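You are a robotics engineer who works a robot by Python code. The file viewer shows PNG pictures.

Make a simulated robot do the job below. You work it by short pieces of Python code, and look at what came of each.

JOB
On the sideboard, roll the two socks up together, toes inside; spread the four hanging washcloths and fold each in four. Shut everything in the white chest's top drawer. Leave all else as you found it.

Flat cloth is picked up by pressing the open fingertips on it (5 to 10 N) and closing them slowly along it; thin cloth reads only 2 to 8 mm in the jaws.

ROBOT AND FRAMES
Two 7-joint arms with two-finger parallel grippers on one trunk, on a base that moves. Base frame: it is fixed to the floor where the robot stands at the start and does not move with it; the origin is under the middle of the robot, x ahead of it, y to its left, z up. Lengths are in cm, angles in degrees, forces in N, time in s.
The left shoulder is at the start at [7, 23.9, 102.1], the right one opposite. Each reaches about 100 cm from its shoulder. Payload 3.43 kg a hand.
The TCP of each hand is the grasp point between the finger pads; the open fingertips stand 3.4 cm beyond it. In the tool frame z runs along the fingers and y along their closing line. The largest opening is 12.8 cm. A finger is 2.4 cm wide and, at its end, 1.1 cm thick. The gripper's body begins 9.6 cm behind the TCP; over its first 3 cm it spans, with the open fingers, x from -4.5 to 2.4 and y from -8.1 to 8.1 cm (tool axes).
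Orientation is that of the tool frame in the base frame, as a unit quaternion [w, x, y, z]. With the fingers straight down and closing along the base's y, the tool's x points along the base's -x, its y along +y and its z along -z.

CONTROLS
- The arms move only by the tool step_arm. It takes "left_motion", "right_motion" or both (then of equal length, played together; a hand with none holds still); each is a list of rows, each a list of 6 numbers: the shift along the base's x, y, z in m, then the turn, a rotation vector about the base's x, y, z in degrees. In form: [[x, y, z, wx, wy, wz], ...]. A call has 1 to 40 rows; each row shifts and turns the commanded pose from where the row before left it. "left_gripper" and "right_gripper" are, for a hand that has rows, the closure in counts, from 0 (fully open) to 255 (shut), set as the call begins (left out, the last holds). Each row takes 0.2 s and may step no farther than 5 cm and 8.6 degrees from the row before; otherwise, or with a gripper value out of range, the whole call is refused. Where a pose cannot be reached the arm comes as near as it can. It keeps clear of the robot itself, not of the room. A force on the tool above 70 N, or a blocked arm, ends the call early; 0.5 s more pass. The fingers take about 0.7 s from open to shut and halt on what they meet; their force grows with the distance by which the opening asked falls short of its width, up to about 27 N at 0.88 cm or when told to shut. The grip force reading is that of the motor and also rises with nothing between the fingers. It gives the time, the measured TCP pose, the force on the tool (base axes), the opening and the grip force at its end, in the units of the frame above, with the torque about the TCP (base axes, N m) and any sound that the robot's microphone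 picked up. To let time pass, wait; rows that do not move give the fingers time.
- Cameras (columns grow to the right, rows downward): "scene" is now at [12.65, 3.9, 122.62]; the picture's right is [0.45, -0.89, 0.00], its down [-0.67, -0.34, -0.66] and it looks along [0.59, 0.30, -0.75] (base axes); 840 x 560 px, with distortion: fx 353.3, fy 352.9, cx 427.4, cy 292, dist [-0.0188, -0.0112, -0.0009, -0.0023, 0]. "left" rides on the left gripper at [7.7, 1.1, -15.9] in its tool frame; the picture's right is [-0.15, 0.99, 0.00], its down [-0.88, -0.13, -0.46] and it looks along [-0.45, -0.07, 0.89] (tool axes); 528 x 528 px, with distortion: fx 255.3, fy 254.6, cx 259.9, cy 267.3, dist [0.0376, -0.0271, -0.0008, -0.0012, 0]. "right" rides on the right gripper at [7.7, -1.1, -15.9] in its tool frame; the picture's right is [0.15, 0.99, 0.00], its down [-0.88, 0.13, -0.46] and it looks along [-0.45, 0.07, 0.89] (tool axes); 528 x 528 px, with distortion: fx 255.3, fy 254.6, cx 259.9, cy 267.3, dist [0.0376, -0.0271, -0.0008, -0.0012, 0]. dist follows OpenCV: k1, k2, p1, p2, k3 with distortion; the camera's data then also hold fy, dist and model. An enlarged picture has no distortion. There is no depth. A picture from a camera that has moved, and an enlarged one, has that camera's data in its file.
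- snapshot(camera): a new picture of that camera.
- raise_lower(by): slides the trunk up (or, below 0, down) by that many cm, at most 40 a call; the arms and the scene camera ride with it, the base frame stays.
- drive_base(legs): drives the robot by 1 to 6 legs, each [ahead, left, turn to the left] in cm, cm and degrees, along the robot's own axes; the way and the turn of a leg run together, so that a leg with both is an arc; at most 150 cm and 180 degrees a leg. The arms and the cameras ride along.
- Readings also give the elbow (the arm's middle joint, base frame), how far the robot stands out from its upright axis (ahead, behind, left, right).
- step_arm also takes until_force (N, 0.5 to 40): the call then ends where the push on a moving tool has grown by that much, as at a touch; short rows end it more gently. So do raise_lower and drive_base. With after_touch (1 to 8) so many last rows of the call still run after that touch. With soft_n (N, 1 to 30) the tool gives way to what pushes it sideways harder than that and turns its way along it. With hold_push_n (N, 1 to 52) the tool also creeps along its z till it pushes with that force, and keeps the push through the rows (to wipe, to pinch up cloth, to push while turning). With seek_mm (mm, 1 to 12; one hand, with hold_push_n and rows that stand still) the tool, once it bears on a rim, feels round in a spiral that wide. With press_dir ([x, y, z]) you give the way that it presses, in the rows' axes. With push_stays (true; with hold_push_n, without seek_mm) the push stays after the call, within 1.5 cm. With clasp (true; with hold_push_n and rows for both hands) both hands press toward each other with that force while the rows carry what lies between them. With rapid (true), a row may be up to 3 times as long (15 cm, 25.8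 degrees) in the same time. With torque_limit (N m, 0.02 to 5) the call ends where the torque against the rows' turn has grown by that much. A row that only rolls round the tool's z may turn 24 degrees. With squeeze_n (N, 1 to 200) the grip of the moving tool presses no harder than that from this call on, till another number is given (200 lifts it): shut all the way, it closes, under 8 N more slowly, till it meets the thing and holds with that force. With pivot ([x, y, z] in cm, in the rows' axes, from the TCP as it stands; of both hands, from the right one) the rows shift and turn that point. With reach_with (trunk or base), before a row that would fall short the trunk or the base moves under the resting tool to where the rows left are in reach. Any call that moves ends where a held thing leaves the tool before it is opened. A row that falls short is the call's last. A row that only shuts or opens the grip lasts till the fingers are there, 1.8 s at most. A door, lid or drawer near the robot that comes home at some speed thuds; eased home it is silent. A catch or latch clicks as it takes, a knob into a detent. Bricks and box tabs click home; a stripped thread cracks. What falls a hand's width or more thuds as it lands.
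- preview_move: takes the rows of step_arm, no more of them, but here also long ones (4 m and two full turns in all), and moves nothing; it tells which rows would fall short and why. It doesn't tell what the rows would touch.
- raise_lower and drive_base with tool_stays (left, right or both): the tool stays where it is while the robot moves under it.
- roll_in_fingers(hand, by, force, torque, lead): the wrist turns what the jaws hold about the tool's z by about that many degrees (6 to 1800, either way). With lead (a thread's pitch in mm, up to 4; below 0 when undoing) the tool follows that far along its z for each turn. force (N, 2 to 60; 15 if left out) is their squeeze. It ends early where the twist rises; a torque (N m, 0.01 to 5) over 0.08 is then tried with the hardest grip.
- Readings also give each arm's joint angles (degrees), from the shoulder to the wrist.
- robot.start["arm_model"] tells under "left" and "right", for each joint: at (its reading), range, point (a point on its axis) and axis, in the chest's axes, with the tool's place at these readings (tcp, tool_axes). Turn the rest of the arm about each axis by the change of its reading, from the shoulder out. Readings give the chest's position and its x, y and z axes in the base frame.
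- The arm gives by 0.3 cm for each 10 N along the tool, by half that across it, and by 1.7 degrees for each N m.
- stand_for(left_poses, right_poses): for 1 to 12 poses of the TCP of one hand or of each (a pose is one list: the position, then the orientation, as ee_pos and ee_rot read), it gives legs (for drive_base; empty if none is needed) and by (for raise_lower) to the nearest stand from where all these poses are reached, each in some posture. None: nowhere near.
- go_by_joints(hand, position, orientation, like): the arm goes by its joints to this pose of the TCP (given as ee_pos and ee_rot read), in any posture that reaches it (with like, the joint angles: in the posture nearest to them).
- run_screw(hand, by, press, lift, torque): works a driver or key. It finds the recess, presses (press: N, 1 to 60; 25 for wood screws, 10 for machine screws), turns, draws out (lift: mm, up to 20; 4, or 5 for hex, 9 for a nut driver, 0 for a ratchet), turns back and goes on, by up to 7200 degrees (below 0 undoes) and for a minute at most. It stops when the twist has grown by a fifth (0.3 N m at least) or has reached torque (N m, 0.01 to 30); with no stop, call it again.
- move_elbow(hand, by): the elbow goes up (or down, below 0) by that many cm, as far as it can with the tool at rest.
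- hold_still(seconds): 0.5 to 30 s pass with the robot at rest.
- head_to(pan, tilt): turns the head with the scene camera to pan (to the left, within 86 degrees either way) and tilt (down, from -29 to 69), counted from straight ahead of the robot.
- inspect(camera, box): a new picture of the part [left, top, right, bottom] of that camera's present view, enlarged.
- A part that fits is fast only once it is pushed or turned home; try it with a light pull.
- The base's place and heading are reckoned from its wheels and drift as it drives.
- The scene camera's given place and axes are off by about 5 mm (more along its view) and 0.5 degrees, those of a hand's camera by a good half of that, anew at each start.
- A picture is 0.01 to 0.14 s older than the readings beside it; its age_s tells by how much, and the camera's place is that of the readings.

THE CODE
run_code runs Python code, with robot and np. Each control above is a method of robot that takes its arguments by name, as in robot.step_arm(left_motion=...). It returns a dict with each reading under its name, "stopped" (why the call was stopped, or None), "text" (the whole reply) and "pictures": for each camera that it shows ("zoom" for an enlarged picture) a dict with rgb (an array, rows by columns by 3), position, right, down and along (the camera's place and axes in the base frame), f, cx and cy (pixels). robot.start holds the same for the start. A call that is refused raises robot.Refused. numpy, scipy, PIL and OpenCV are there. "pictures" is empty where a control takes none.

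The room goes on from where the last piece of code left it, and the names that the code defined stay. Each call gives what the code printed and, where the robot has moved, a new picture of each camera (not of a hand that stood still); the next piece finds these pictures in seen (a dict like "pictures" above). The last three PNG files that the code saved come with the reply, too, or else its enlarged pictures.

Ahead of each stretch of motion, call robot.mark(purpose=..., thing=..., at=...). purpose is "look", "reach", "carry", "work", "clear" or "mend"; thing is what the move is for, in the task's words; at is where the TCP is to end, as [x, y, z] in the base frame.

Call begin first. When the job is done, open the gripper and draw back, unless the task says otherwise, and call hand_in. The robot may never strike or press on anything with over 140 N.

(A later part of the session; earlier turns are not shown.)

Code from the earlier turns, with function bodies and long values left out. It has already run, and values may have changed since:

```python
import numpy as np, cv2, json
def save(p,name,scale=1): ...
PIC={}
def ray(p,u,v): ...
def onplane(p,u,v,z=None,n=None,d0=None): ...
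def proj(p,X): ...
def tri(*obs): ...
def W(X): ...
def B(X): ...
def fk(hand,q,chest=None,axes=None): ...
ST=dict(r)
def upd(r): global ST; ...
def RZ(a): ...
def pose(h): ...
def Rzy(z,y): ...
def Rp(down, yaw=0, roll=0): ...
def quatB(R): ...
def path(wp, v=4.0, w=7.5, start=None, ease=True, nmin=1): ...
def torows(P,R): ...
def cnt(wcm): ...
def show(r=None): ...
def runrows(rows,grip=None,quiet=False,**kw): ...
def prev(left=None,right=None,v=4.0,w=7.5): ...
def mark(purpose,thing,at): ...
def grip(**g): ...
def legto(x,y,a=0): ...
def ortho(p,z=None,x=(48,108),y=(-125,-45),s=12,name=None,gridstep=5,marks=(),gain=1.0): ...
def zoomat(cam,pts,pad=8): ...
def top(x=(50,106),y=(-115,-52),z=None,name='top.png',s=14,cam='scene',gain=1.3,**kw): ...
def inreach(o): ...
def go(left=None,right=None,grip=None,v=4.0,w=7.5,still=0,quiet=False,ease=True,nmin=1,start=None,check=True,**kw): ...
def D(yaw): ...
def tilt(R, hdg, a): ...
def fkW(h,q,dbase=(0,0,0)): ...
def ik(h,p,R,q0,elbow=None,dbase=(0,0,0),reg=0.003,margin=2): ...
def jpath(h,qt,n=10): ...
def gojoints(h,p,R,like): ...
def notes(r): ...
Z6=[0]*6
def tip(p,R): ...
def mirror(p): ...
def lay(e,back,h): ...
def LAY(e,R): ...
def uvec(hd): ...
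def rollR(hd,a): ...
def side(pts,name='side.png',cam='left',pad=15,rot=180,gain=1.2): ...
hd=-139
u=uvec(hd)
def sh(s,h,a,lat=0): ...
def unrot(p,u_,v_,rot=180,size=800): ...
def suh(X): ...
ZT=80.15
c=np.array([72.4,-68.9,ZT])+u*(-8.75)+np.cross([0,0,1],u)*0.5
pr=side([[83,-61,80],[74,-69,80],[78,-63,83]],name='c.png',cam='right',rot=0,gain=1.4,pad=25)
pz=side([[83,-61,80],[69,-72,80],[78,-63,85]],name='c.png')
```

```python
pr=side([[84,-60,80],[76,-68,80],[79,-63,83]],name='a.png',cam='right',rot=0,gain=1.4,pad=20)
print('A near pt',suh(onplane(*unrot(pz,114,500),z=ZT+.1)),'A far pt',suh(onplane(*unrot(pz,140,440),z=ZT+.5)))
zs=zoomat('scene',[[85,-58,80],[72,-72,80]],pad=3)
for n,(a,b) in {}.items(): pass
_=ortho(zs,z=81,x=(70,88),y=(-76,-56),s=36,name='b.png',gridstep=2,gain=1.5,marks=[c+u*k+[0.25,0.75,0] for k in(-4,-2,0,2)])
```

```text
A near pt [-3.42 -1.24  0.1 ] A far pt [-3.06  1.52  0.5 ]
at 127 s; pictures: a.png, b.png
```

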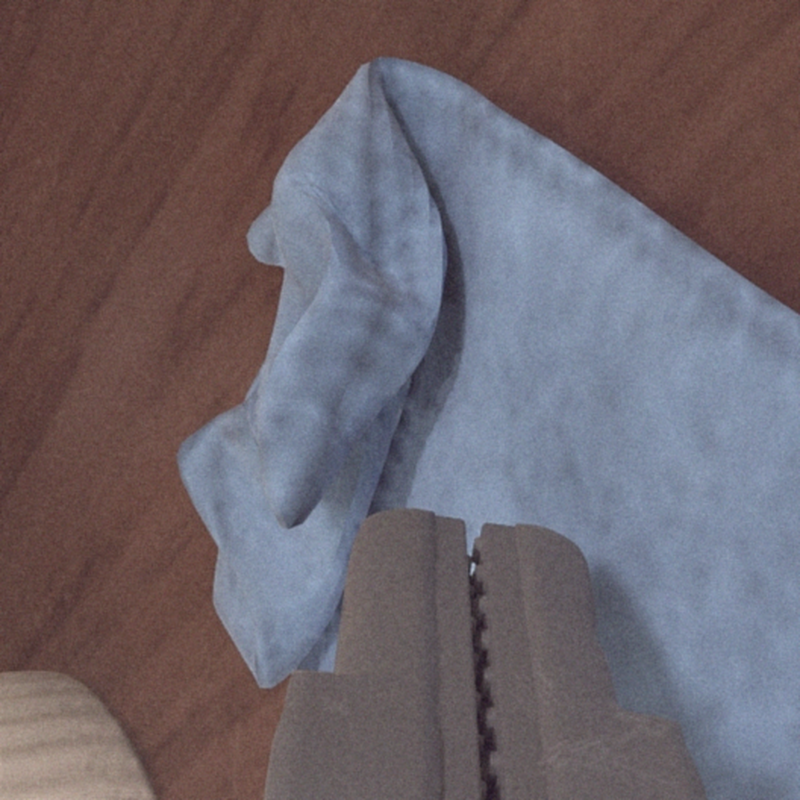

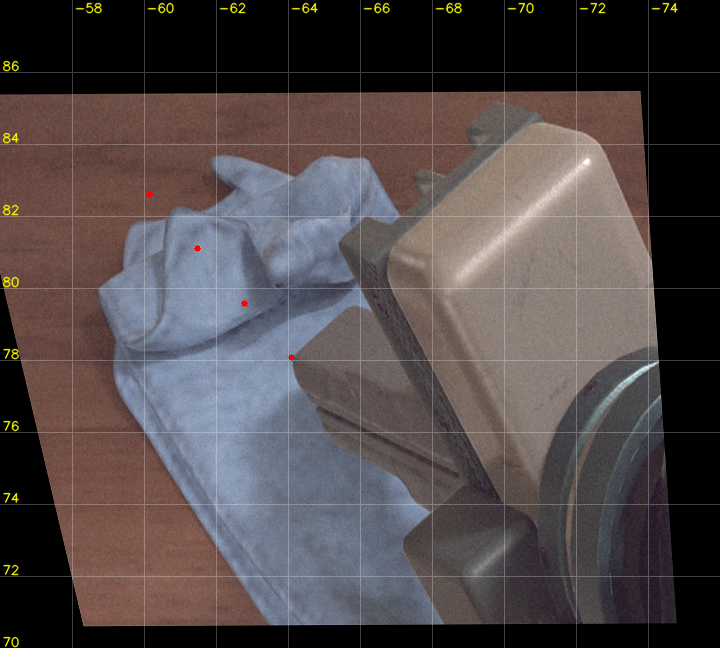

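```python
def sh(s,h,a,lat=0,dh=0): return tip(c+u*s+np.cross([0,0,1],u)*lat+[0,0,h],rollR(hd+dh,a))
mark('mend',"toes of the socks",sh(-0.7,.3,-4)[0])
go(right=[sh(3.5,5.5,40),sh(-0.4,4.6,4),sh(-0.7,0.45,-4)],grip={'right':4.6},v=[2,3,1.8],quiet=True)
r=runrows({'right':[Z6]*3},hold_push_n=5,quiet=True)
pz=side([[84,-60,80],[74,-68,80],[78,-63,84]],name='a.png')
r=runrows({'right':[Z6]*6},{'right':0},hold_push_n=5,squeeze_n=14)
pz=side([[84,-60,80],[74,-68,80],[78,-63,84]],name='b.png')
if ST['right_width']>0.4:
    mark('work',"socks",sh(5.6,2.8,55)[0])
    go(right=[sh(-0.5,2.5,8),sh(1.7,4.0,35,0.1,3),sh(5.6,2.8,55,0.3,8)],v=1.5,w=7,still=1)
    pz=side([[83,-61,80],[69,-72,80],[78,-63,85]],name='c.png')
```

```text
L p [ 57.01 -49.86  97.  ] z [ 0.52 -0.67 -0.53] y [ 0.79  0.62 -0.  ] F [-1.27 -2.81 -2.6 ] w 7.98 g 0.1 q [ 58  97 -87 138  97 -12 -31] el [ 21. -14. 123.]
R p [ 80.06 -62.93  83.93] z [-0.05 -0.04 -1.  ] y [-0.75 -0.65  0.07] F [-0.4   2.12  4.8 ] w 0.7 g 16.3 q [ 74 -18 -84  40  73 -89 -73] el [ 61. -89. 112.]
t 133.5 base [ 15.44 -81.4 ] 0.6 chest z 122.19 out [74.0, 30.0, 75.0, 31.0] stopped None
L p [ 57.03 -49.91  96.98] z [ 0.52 -0.67 -0.53] y [ 0.79  0.62 -0.  ] F [-1.74 -3.12 -2.7 ] w 7.98 g 0.2 q [ 58  96 -87 138  98 -12 -31] el [ 21. -14. 123.]
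R p [ 73.42 -69.53  84.77] z [ 0.54  0.62 -0.58] y [-0.38 -0.44 -0.82] F [0.07 2.43 1.9 ] w 0.66 g 14.0 q [ 54  22 -85 111  16 -52 -39] el [  56. -118.   98.]
t 136.2 base [ 15.44 -81.4 ] 0.6 chest z 122.19 out [61.0, 30.0, 74.0, 43.0] stopped None
at 136 s; pictures: scene, right, a.png, b.png, c.png
```

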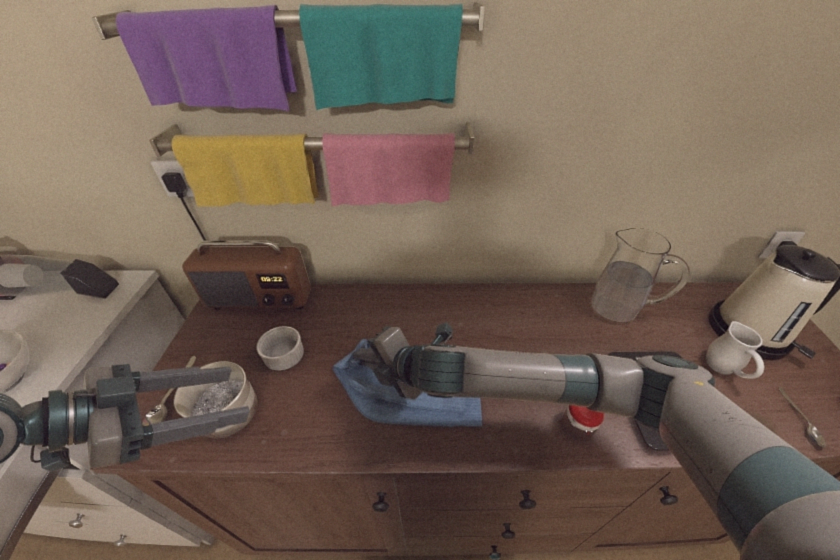

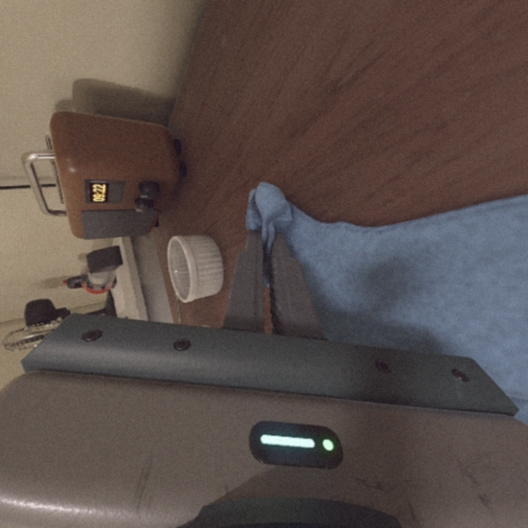

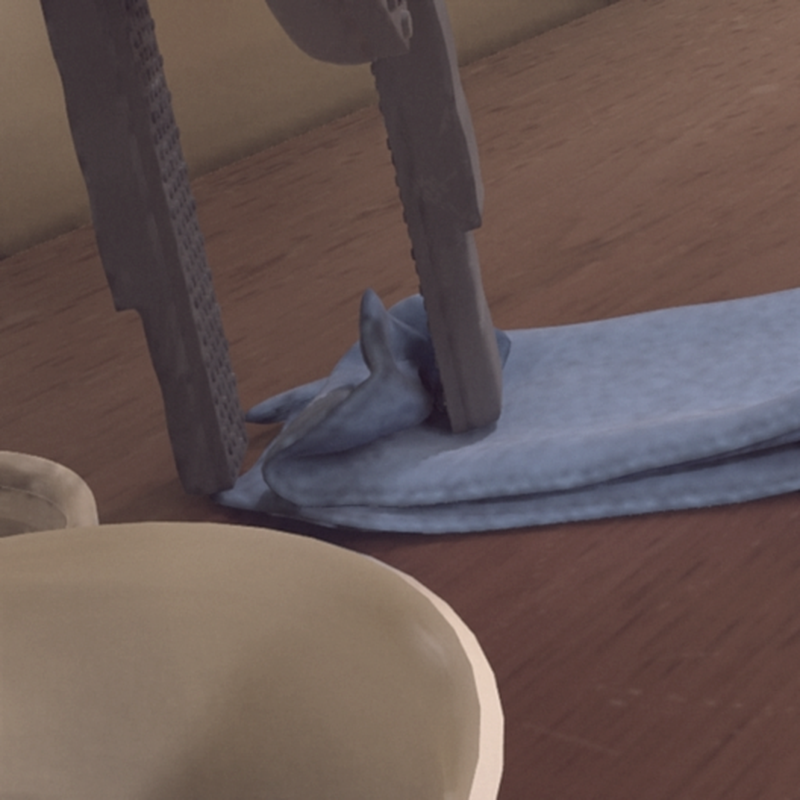

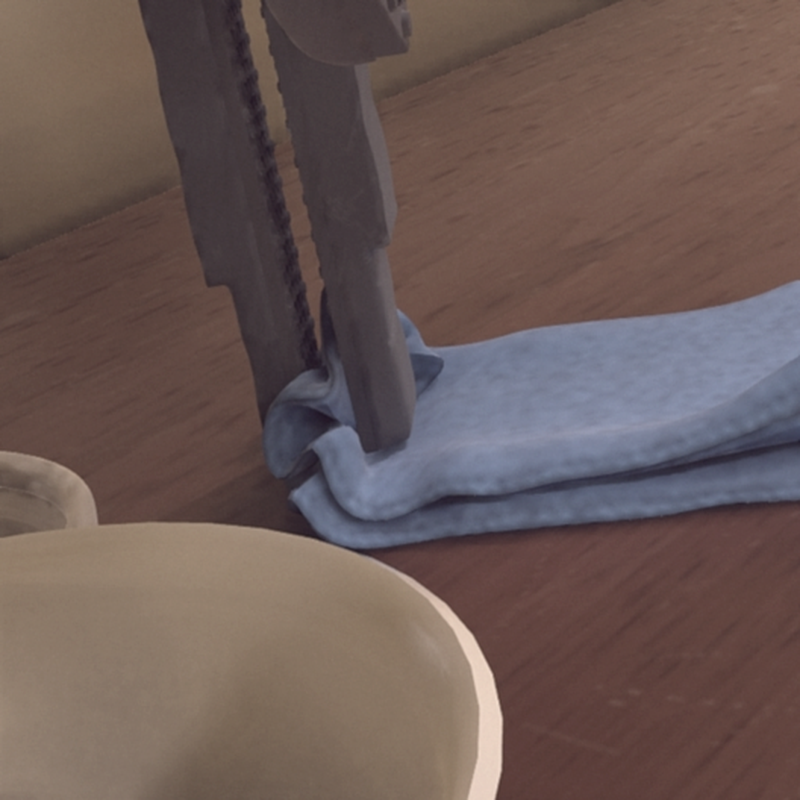

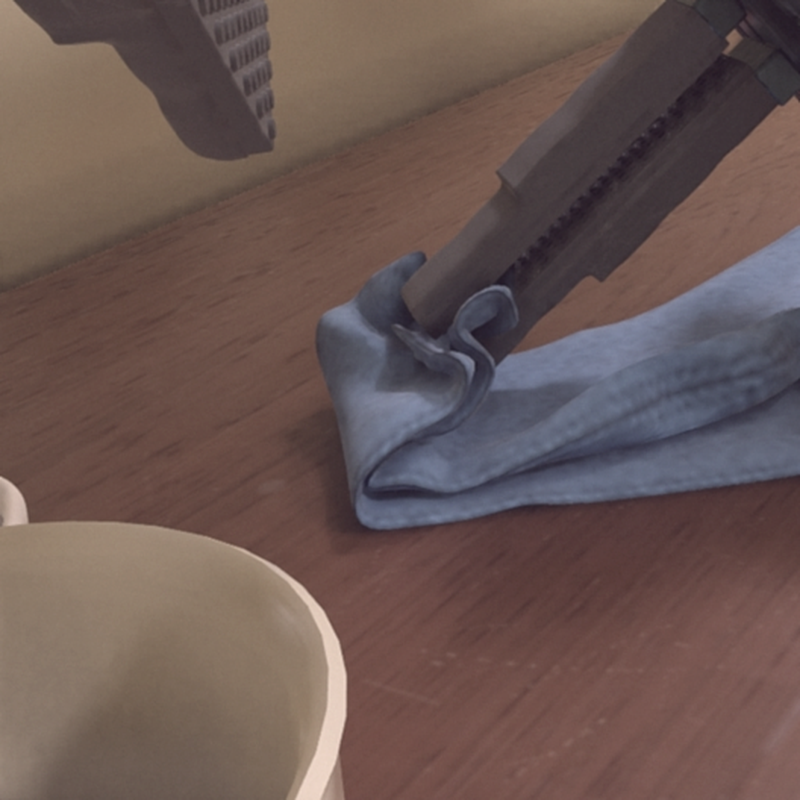

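```python
go(right=[sh(6.3,2.3,56,0.4,8)],v=1.0,quiet=True)
def letgo(s,h,a,lat,dh,w0,wend=5.5,out=5):
    sa,ca=np.sin(np.radians(a)),np.cos(np.radians(a));d1=.8;d2=(wend-w0)/2
    go(right=[sh(s-d1*ca,h+d1*sa,a,lat,dh)],grip={'right':w0+2*d1},v=1,ease=False,quiet=True,check=False)
    k=np.tan(np.radians(dh))
    go(right=[sh(s-d2*ca,h+d2*sa,a,lat,dh),sh(s-d2*ca+2.5,h+d2*sa+1,a,lat+2.5*k,dh),sh(s+out,h+d2*sa+3.5,a-10,lat+out*k,dh)],grip={'right':wend},v=[1.5,1.6,2.5],ease=False)
mark('clear',"socks",sh(11,7.8,46)[0])
letgo(6.3,2.3,56,0.4,8,0.66)
pz=side([[83,-61,80],[69,-72,80],[78,-63,85]],name='a.png')
pr=side([[80,-63,80],[70,-72,80],[75,-67,84]],name='b.png',cam='right',rot=0,gain=1.4,pad=22)
```

```text
L p [ 57.04 -49.94  96.99] z [ 0.52 -0.67 -0.53] y [ 0.79  0.62 -0.  ] F [-1.66 -3.24 -2.7 ] w 7.98 g 0.1 q [ 58  96 -87 138  98 -12 -31] el [ 21. -14. 123.]
R p [ 69.96 -73.67  90.4 ] z [ 0.47  0.55 -0.69] y [-0.45 -0.53 -0.72] F [-0.1   2.57  1.3 ] w 5.56 g 0.1 q [ 63  25 -85 122  31 -65 -39] el [  58. -120.  104.]
t 140.0 base [ 15.44 -81.4 ] 0.6 chest z 122.16 out [59.0, 30.0, 74.0, 46.0] stopped None
at 140 s; pictures: scene, right, a.png, b.png
```

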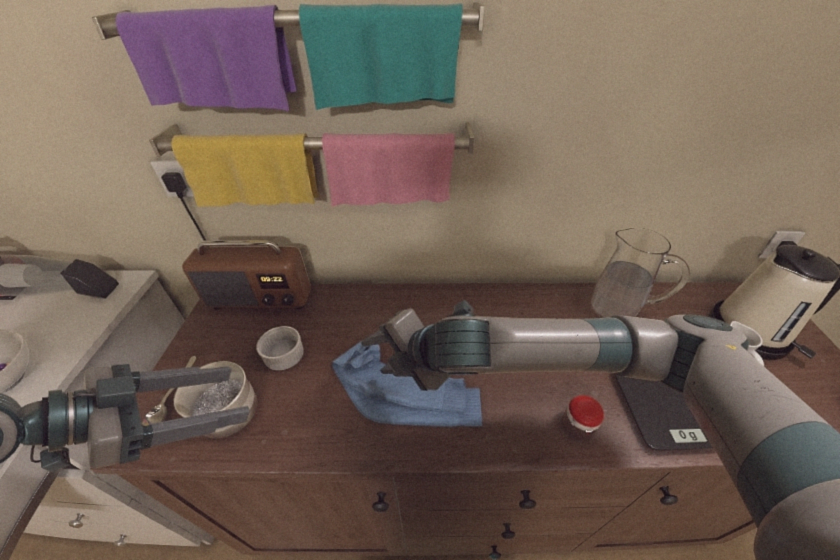

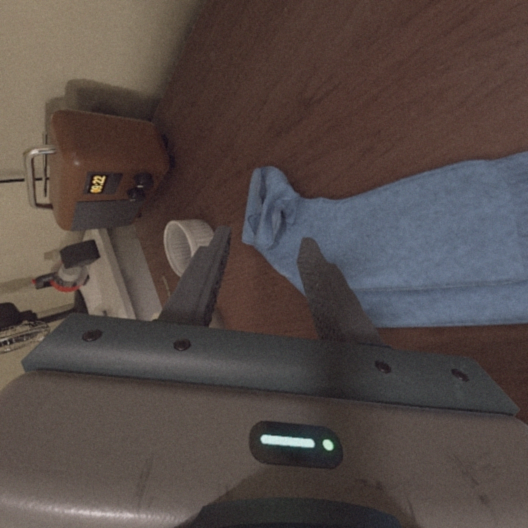

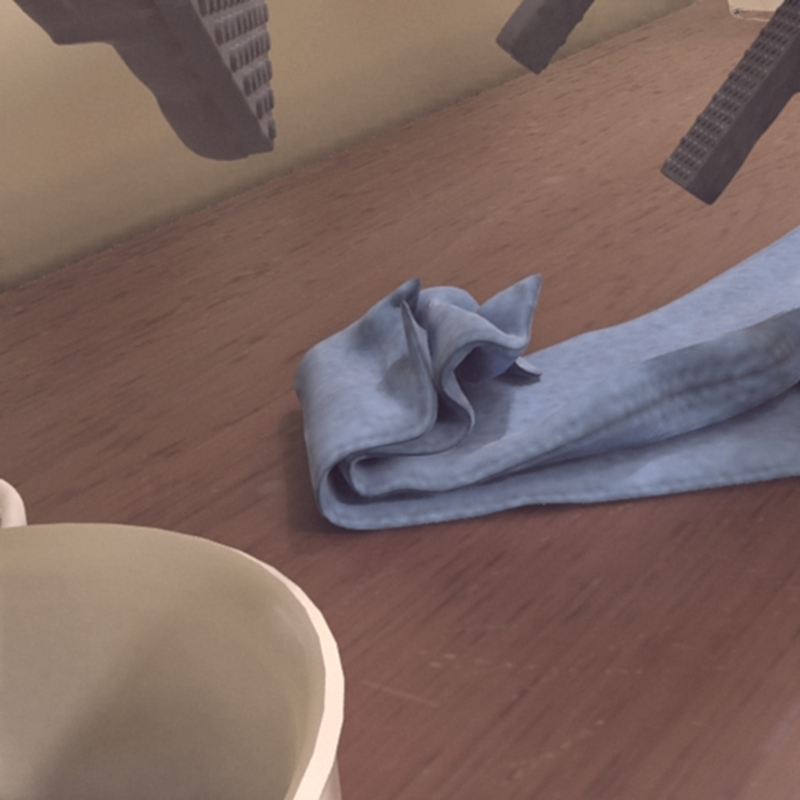

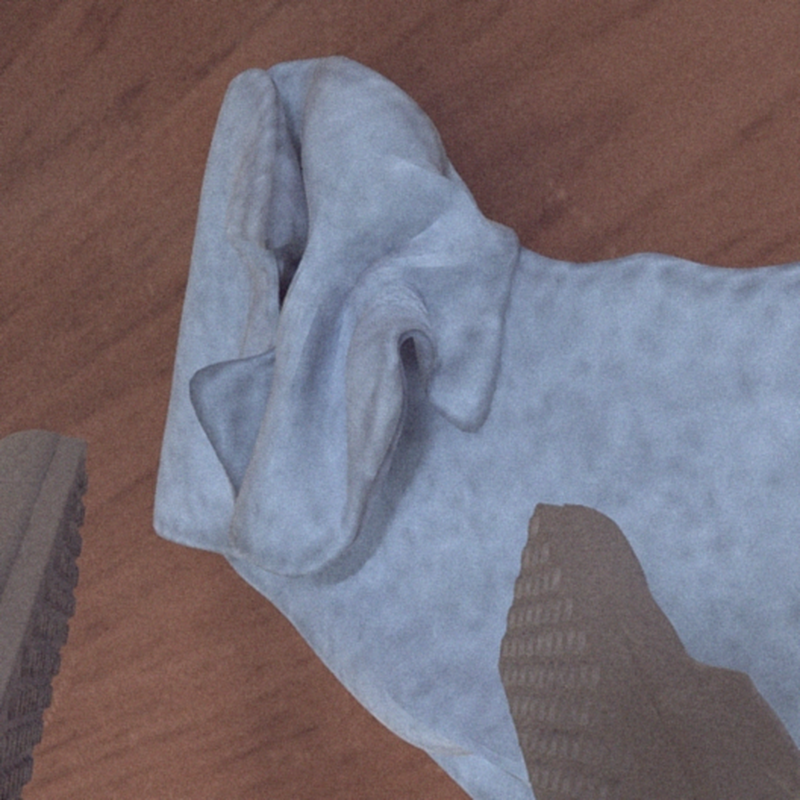

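```python
for n,a,b in [('fold near',(316,490),(158,525)),('fold far',(297,380),(245,75)),('A near point',(403,300),(192,385)),('B pt low',(541,377),(470,428))]:
    X,e=tri(unrot(pz,*a),unrot(pr,*b,rot=0));print(n,W(X),suh(X),e)
_=ortho(seen['right'],z=81,x=(58,86),y=(-92,-58),s=24,name='b.png',gridstep=2,gain=1.2)
PIC['t6']=top(x=(55,88),y=(-100,-55),s=20,z=81)
```

```text
fold near [ 74.53 -61.62  81.05] [ 2.37 -4.59  0.9 ] [0.07, 0.07]
fold far [ 81.02 -67.62  80.57] [1.41 4.19 0.42] [0.04, 0.04]
A near point [ 75.59 -67.03  83.9 ] [5.11 0.18 3.75] [0.1, 0.1]
B pt low [ 73.26 -69.85  80.76] [8.72 0.78 0.61] [0.02, 0.02]
at 140 s; pictures: b.png, top.png
```

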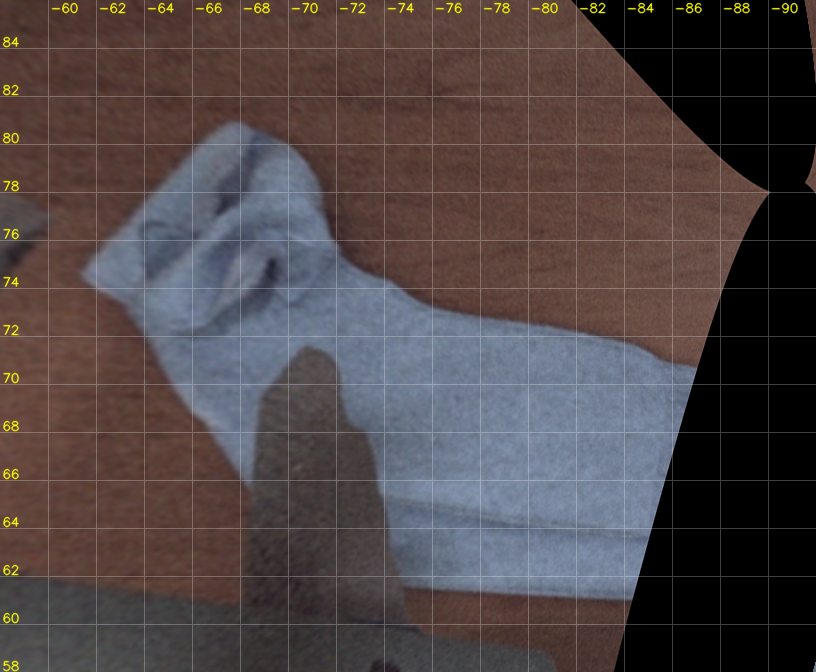

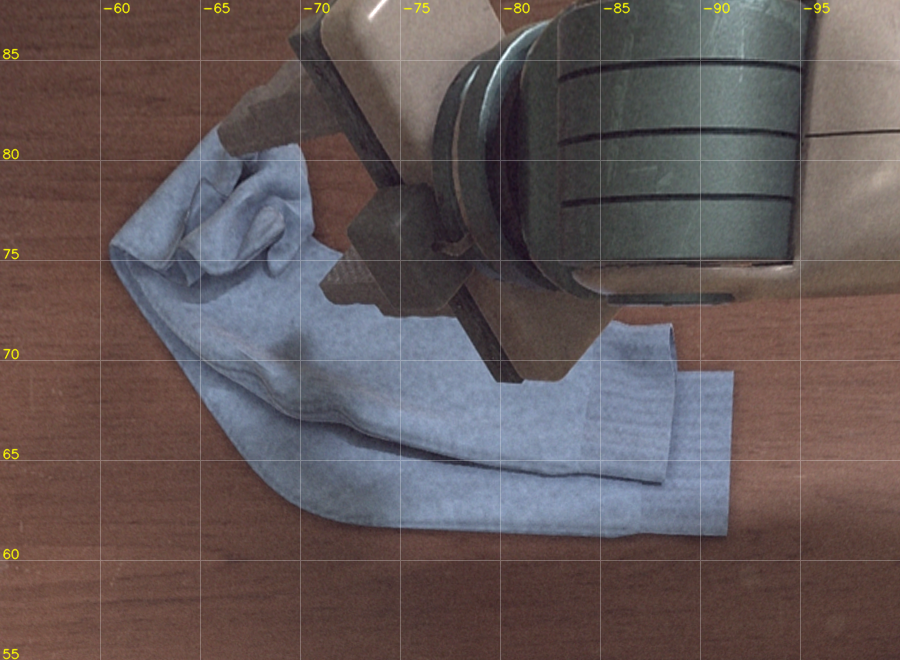

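```python
hd=-133;u=uvec(hd);c=np.array([77.8,-64.6,ZT])
mark('reach',"socks",sh(1,.6,-8)[0])
go(right=[sh(2.5,7.5,15),sh(-0.5,4.4,-4),sh(1.0,0.75,-8)],grip={'right':3.3},v=[3,3,1.6],quiet=True)
r=runrows({'right':[Z6]*3},hold_push_n=5,quiet=True)
pz=side([[82,-62,80],[71,-70,80],[77,-64,84]],name='a.png')
r=runrows({'right':[Z6]*6},{'right':0},hold_push_n=5,squeeze_n=14)
pz=side([[82,-62,80],[71,-70,80],[77,-64,84]],name='b.png')
if ST['right_width']>0.4:
    mark('work',"socks",sh(6.3,3.2,55)[0])
    go(right=[sh(1.2,2.6,6),sh(3.2,4.3,34,0.2,5),sh(6.3,3.3,56,0.8,12)],v=1.5,w=7,still=1)
    pz=side([[81,-62,80],[67,-73,80],[76,-65,85]],name='c.png')
```

```text
L p [ 57.02 -49.87  96.99] z [ 0.52 -0.67 -0.53] y [ 0.79  0.62 -0.  ] F [-1.52 -3.06 -2.8 ] w 7.98 g 0.0 q [ 58  97 -87 138  97 -12 -31] el [ 21. -14. 123.]
R p [ 77.41 -64.93  84.11] z [-0.1  -0.11 -0.99] y [-0.67 -0.73  0.15] F [0.04 1.73 4.  ] w 0.59 g 14.5 q [ 75 -15 -88  48  78 -92 -74] el [ 62. -91. 112.]
t 146.3 base [ 15.45 -81.4 ] 0.6 chest z 122.16 out [73.0, 30.0, 75.0, 31.0] stopped None
L p [ 57.04 -49.92  96.98] z [ 0.52 -0.67 -0.53] y [ 0.79  0.62 -0.  ] F [-1.07 -2.85 -2.9 ] w 7.98 g 0.1 q [ 58  96 -87 138  98 -12 -31] el [ 21. -14. 123.]
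R p [ 72.57 -72.24  85.2 ] z [ 0.43  0.72 -0.55] y [-0.29 -0.47 -0.83] F [0.19 2.51 1.8 ] w 0.49 g 12.2 q [ 54  28 -84 112  27 -41 -53] el [  55. -122.  100.]
t 149.2 base [ 15.44 -81.4 ] 0.6 chest z 122.16 out [60.0, 30.0, 74.0, 48.0] stopped None
at 149 s; pictures: scene, right, a.png, b.png, c.png
```

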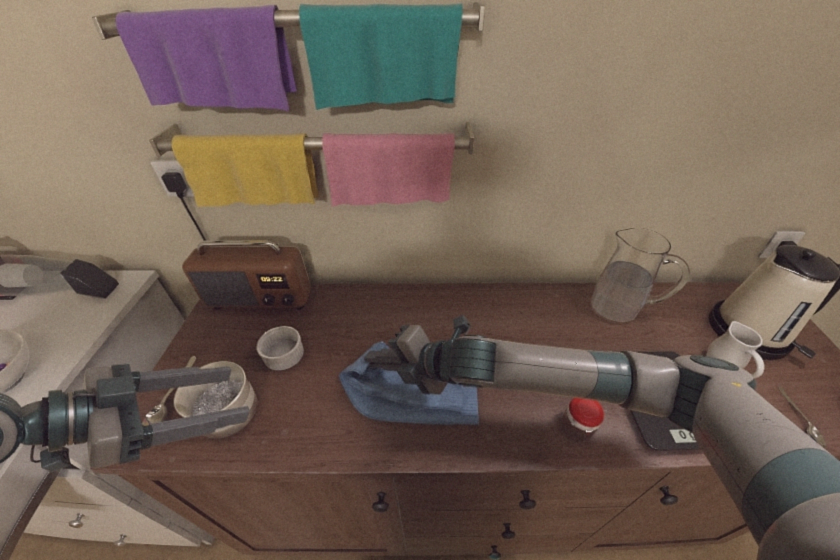

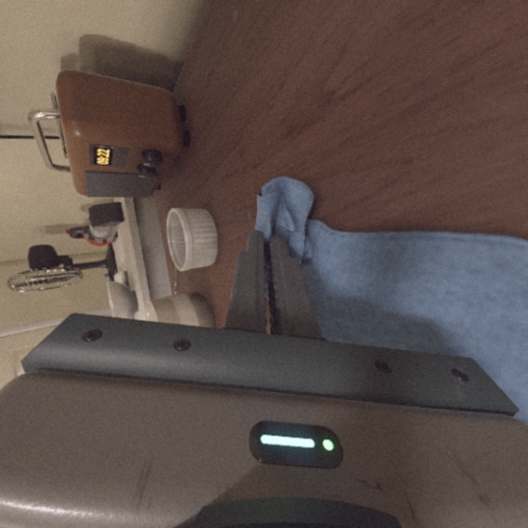

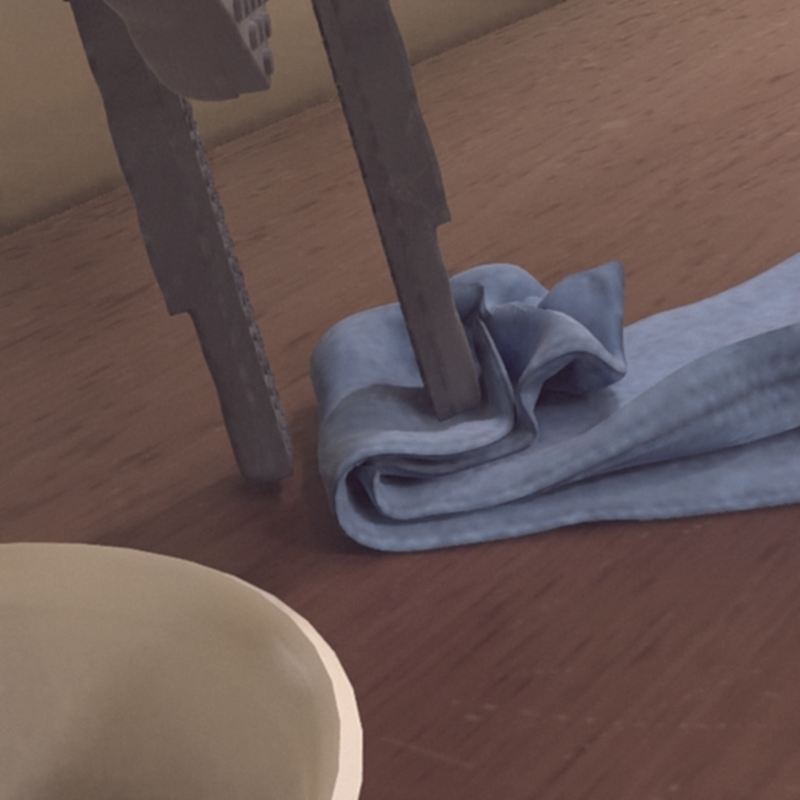

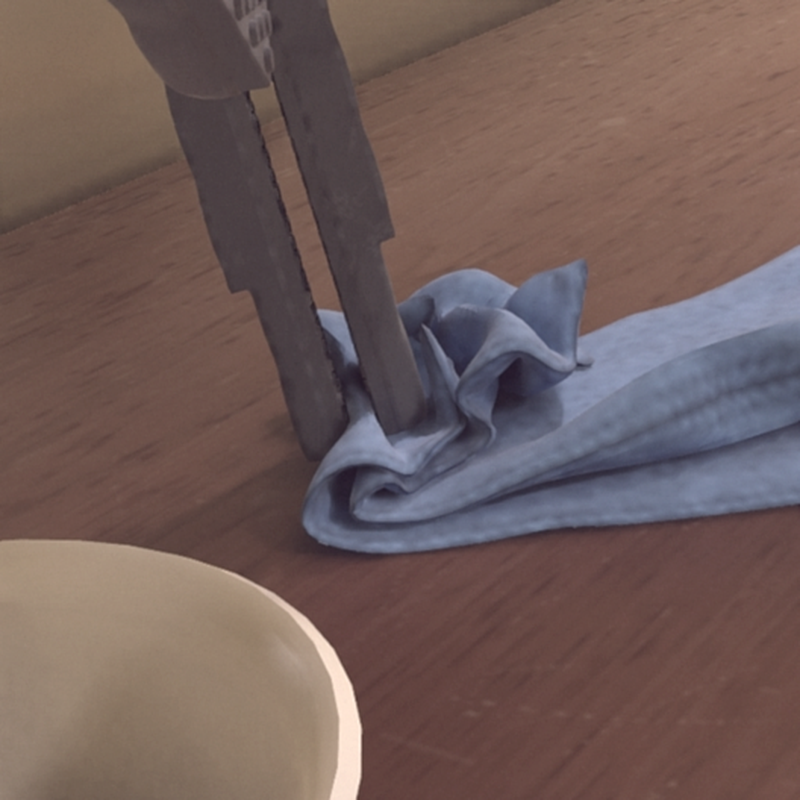

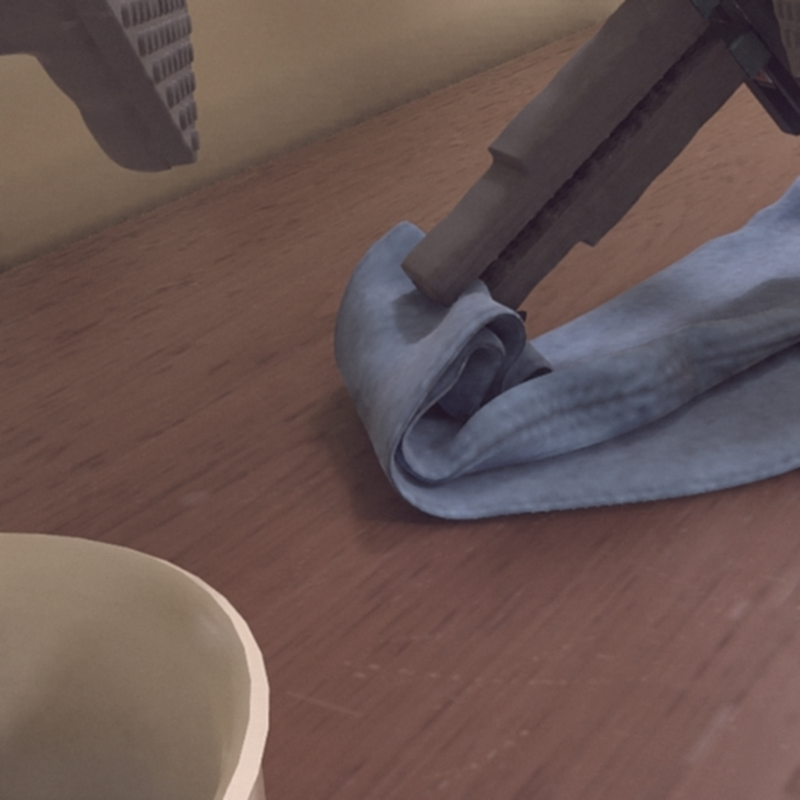

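```python
go(right=[sh(8.7,2.5,58,1.5,16)],v=1.0,quiet=True)
pz=side([[81,-62,80],[65,-75,80],[74,-67,85]],name='a.png')
mark('clear',"socks",sh(13.7,7.8,48)[0])
letgo(8.7,2.5,58,1.5,16,0.5,wend=5)
pz=side([[81,-62,80],[65,-75,80],[74,-67,85]],name='b.png')
pr=side([[79,-64,80],[68,-76,80],[73,-69,84]],name='c.png',cam='right',rot=0,gain=1.4,pad=25)
```

```text
L p [ 57.04 -49.96  96.99] z [ 0.52 -0.67 -0.53] y [ 0.79  0.62 -0.  ] F [-1.41 -2.98 -2.8 ] w 7.98 g 0.2 q [ 58  96 -87 138  98 -12 -31] el [ 21. -14. 123.]
R p [ 69.46 -78.84  90.28] z [ 0.34  0.67 -0.67] y [-0.3  -0.59 -0.75] F [0.41 2.57 1.6 ] w 5.0 g 0.0 q [ 67  37 -90 122  43 -45 -56] el [  56. -128.  108.]
t 153.0 base [ 15.44 -81.4 ] 0.6 chest z 122.16 out [57.0, 30.0, 74.0, 54.0] stopped None
at 153 s; pictures: scene, right, a.png, b.png, c.png
```

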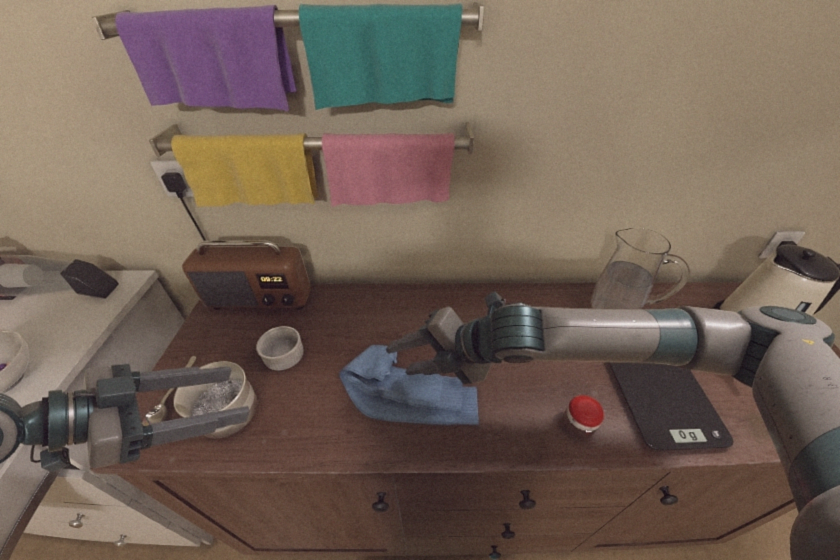

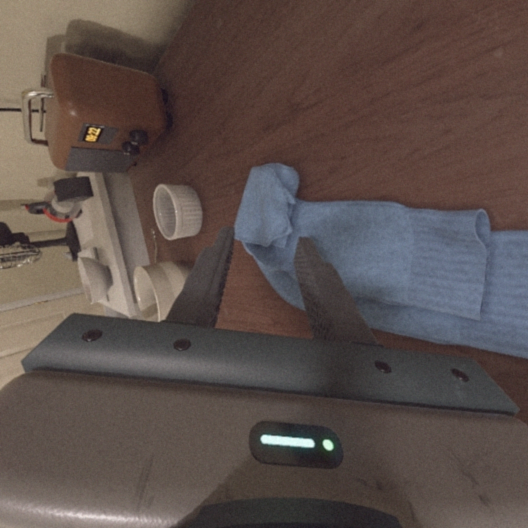

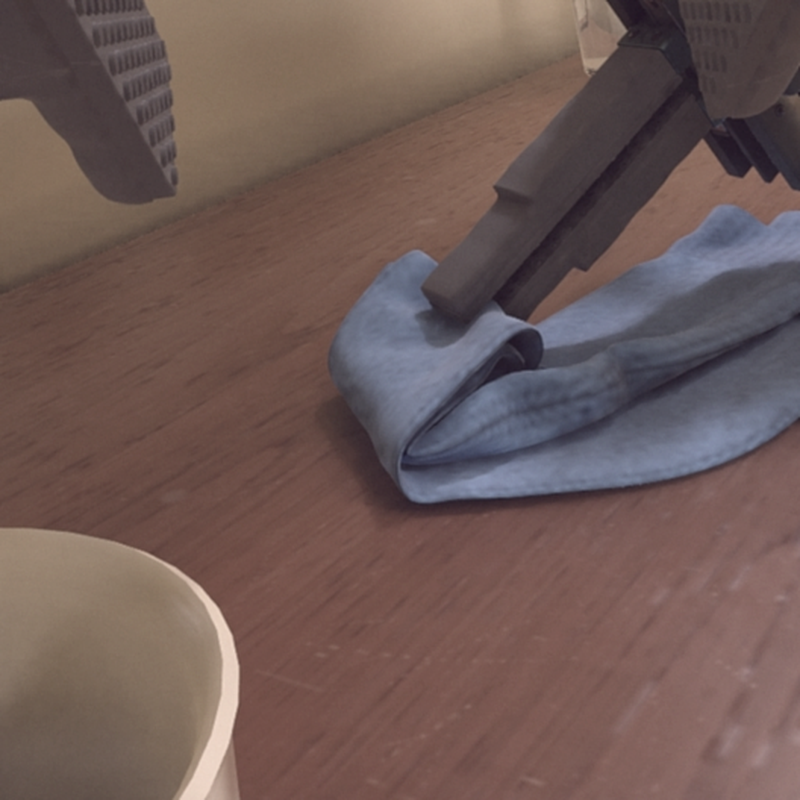

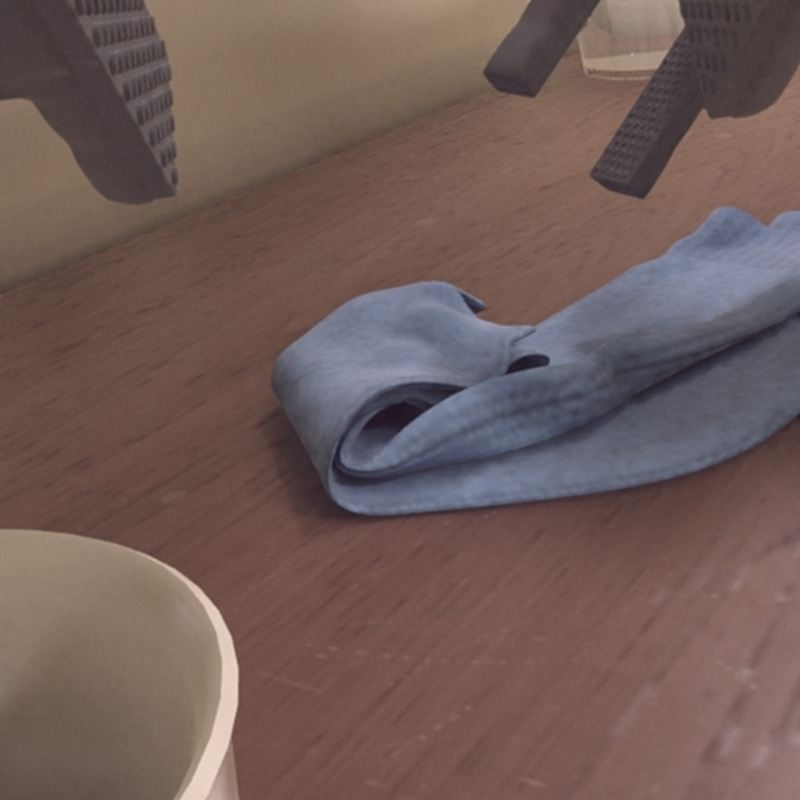

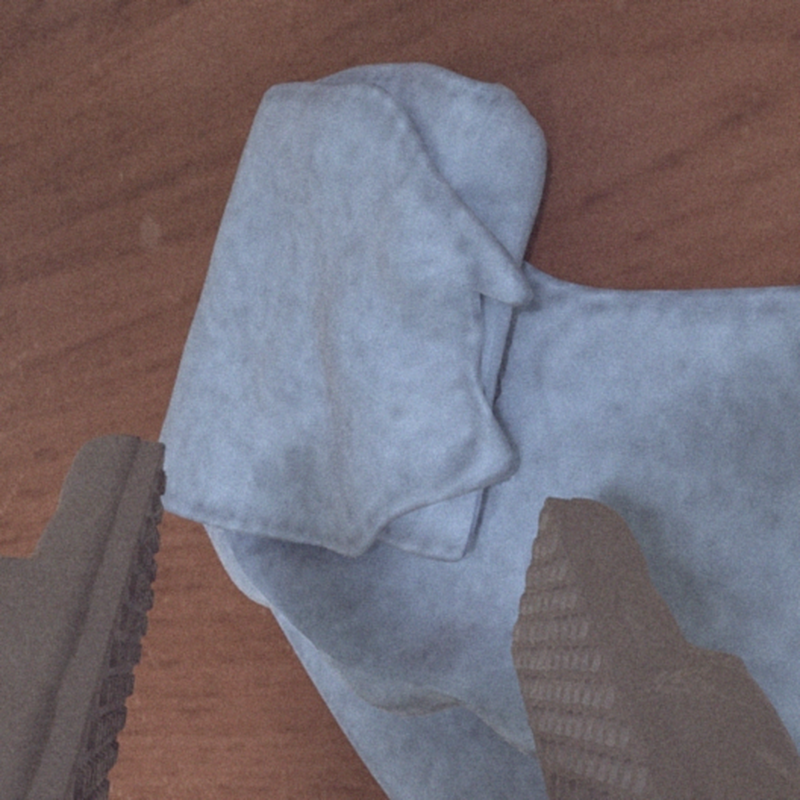

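```python
for n,a,b in [('fold near',(328,478),(160,505)),('fold far',(272,378),(268,90)),('A near point',(535,326),(517,470)),('A far point',(487,306),(528,298)),('B fold near',(548,360),(462,557))]:
    X,e=tri(unrot(pz,*a),unrot(pr,*b,rot=0));print(n,W(X),suh(X),e)
_=ortho(seen['right'],z=81.5,x=(58,86),y=(-92,-58),s=24,name='b.png',gridstep=2,gain=1.2)
PIC['t6']=top(x=(55,88),y=(-100,-55),s=20,z=81)
```

```text
fold near [ 71.77 -63.58  81.2 ] [ 3.37 -5.1   1.05] [0.16, 0.16]
fold far [ 79.15 -69.47  80.94] [2.64 4.31 0.79] [0.05, 0.05]
A near point [ 71.23 -74.75  81.59] [11.9   2.12  1.44] [0.11, 0.11]
A far point [ 73.9  -75.74  81.74] [10.8   4.74  1.59] [0.01, 0.01]
B fold near [ 69.78 -72.88  81.28] [11.53 -0.22  1.13] [0.07, 0.07]
at 153 s; pictures: b.png, top.png
```

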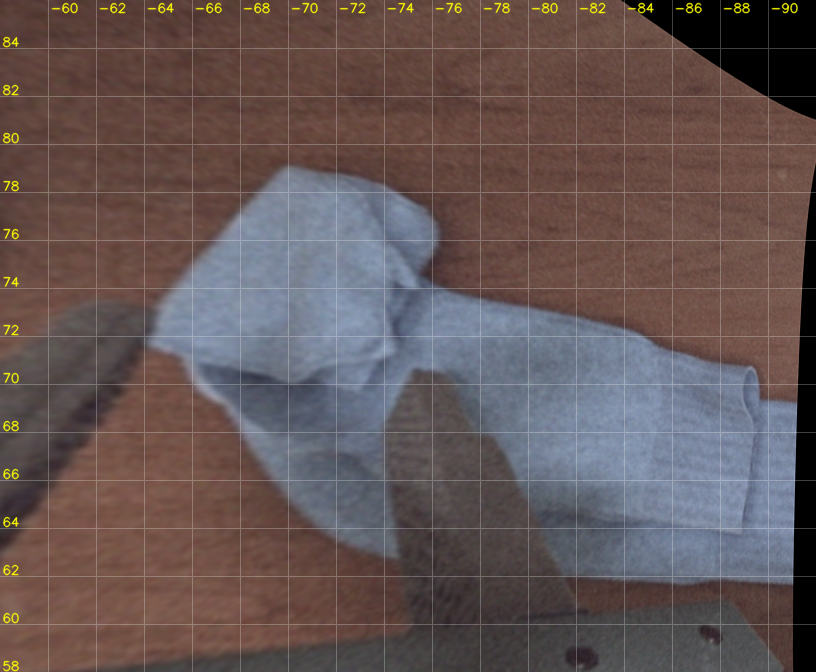

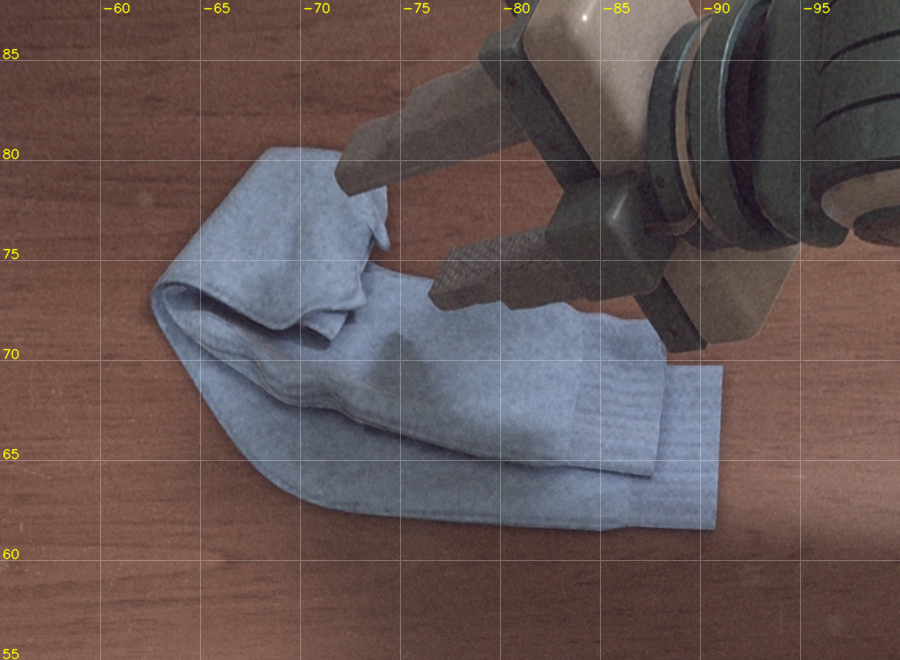

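```python
hd=-127;u=uvec(hd);c=np.array([75.5,-66.5,ZT])
mark('reach',"socks",sh(1.9,1.0,-12,.6)[0])
go(right=[sh(4,7.5,12,.8),sh(1.9,4.0,-9,.6),sh(1.9,1.0,-12,.6)],grip={'right':5.6},v=[3.5,3,1.6],still=1,quiet=True)
pz=side([[80,-63,80],[67,-74,80],[75,-66,85]],name='a.png')
mark('work',"socks",sh(3,5.5,30)[0])
go(right=[sh(0.6,0.85,-10,.6)],grip={'right':0},v=0.33,still=2,squeeze_n=14,ease=False)
pz=side([[80,-63,80],[67,-74,80],[75,-66,85]],name='b.png')
if ST['right_width']>0.4:
    go(right=[sh(0.9,3.2,0,.5),sh(3.2,5.4,28,0.2,4)],v=1.5,w=7,still=1)
    pz=side([[80,-63,80],[67,-74,80],[75,-66,87]],name='c.png')
```

```text
L p [ 57.02 -49.86  96.99] z [ 0.52 -0.67 -0.53] y [ 0.79  0.62 -0.  ] F [-1.39 -3.4  -3.1 ] w 7.98 g 0.1 q [ 58  97 -87 138  98 -12 -31] el [ 20. -15. 123.]
R p [ 76.01 -66.92  84.37] z [-0.1  -0.13 -0.99] y [-0.59 -0.79  0.17] F [0.13 3.24 2.  ] w 0.66 g 15.3 q [ 80 -11 -98  56  87 -89 -75] el [ 63. -94. 114.]
t 158.0 base [ 15.44 -81.4 ] 0.6 chest z 122.0 out [72.0, 30.0, 75.0, 31.0] stopped None
L p [ 57.03 -49.9   96.98] z [ 0.52 -0.67 -0.53] y [ 0.79  0.62 -0.  ] F [-1.54 -3.16 -3.  ] w 7.98 g 0.0 q [ 58  97 -87 138  98 -12 -31] el [ 21. -15. 123.]
R p [ 72.83 -70.42  88.51] z [ 0.26  0.39 -0.88] y [-0.48 -0.74 -0.47] F [0.09 2.53 1.1 ] w 0.66 g 14.7 q [ 78  15 -95 105  59 -62 -51] el [  64. -113.  113.]
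t 159.9 base [ 15.44 -81.4 ] 0.6 chest z 122.13 out [62.0, 30.0, 74.0, 38.0] stopped None
at 160 s; pictures: scene, right, a.png, b.png, c.png
```

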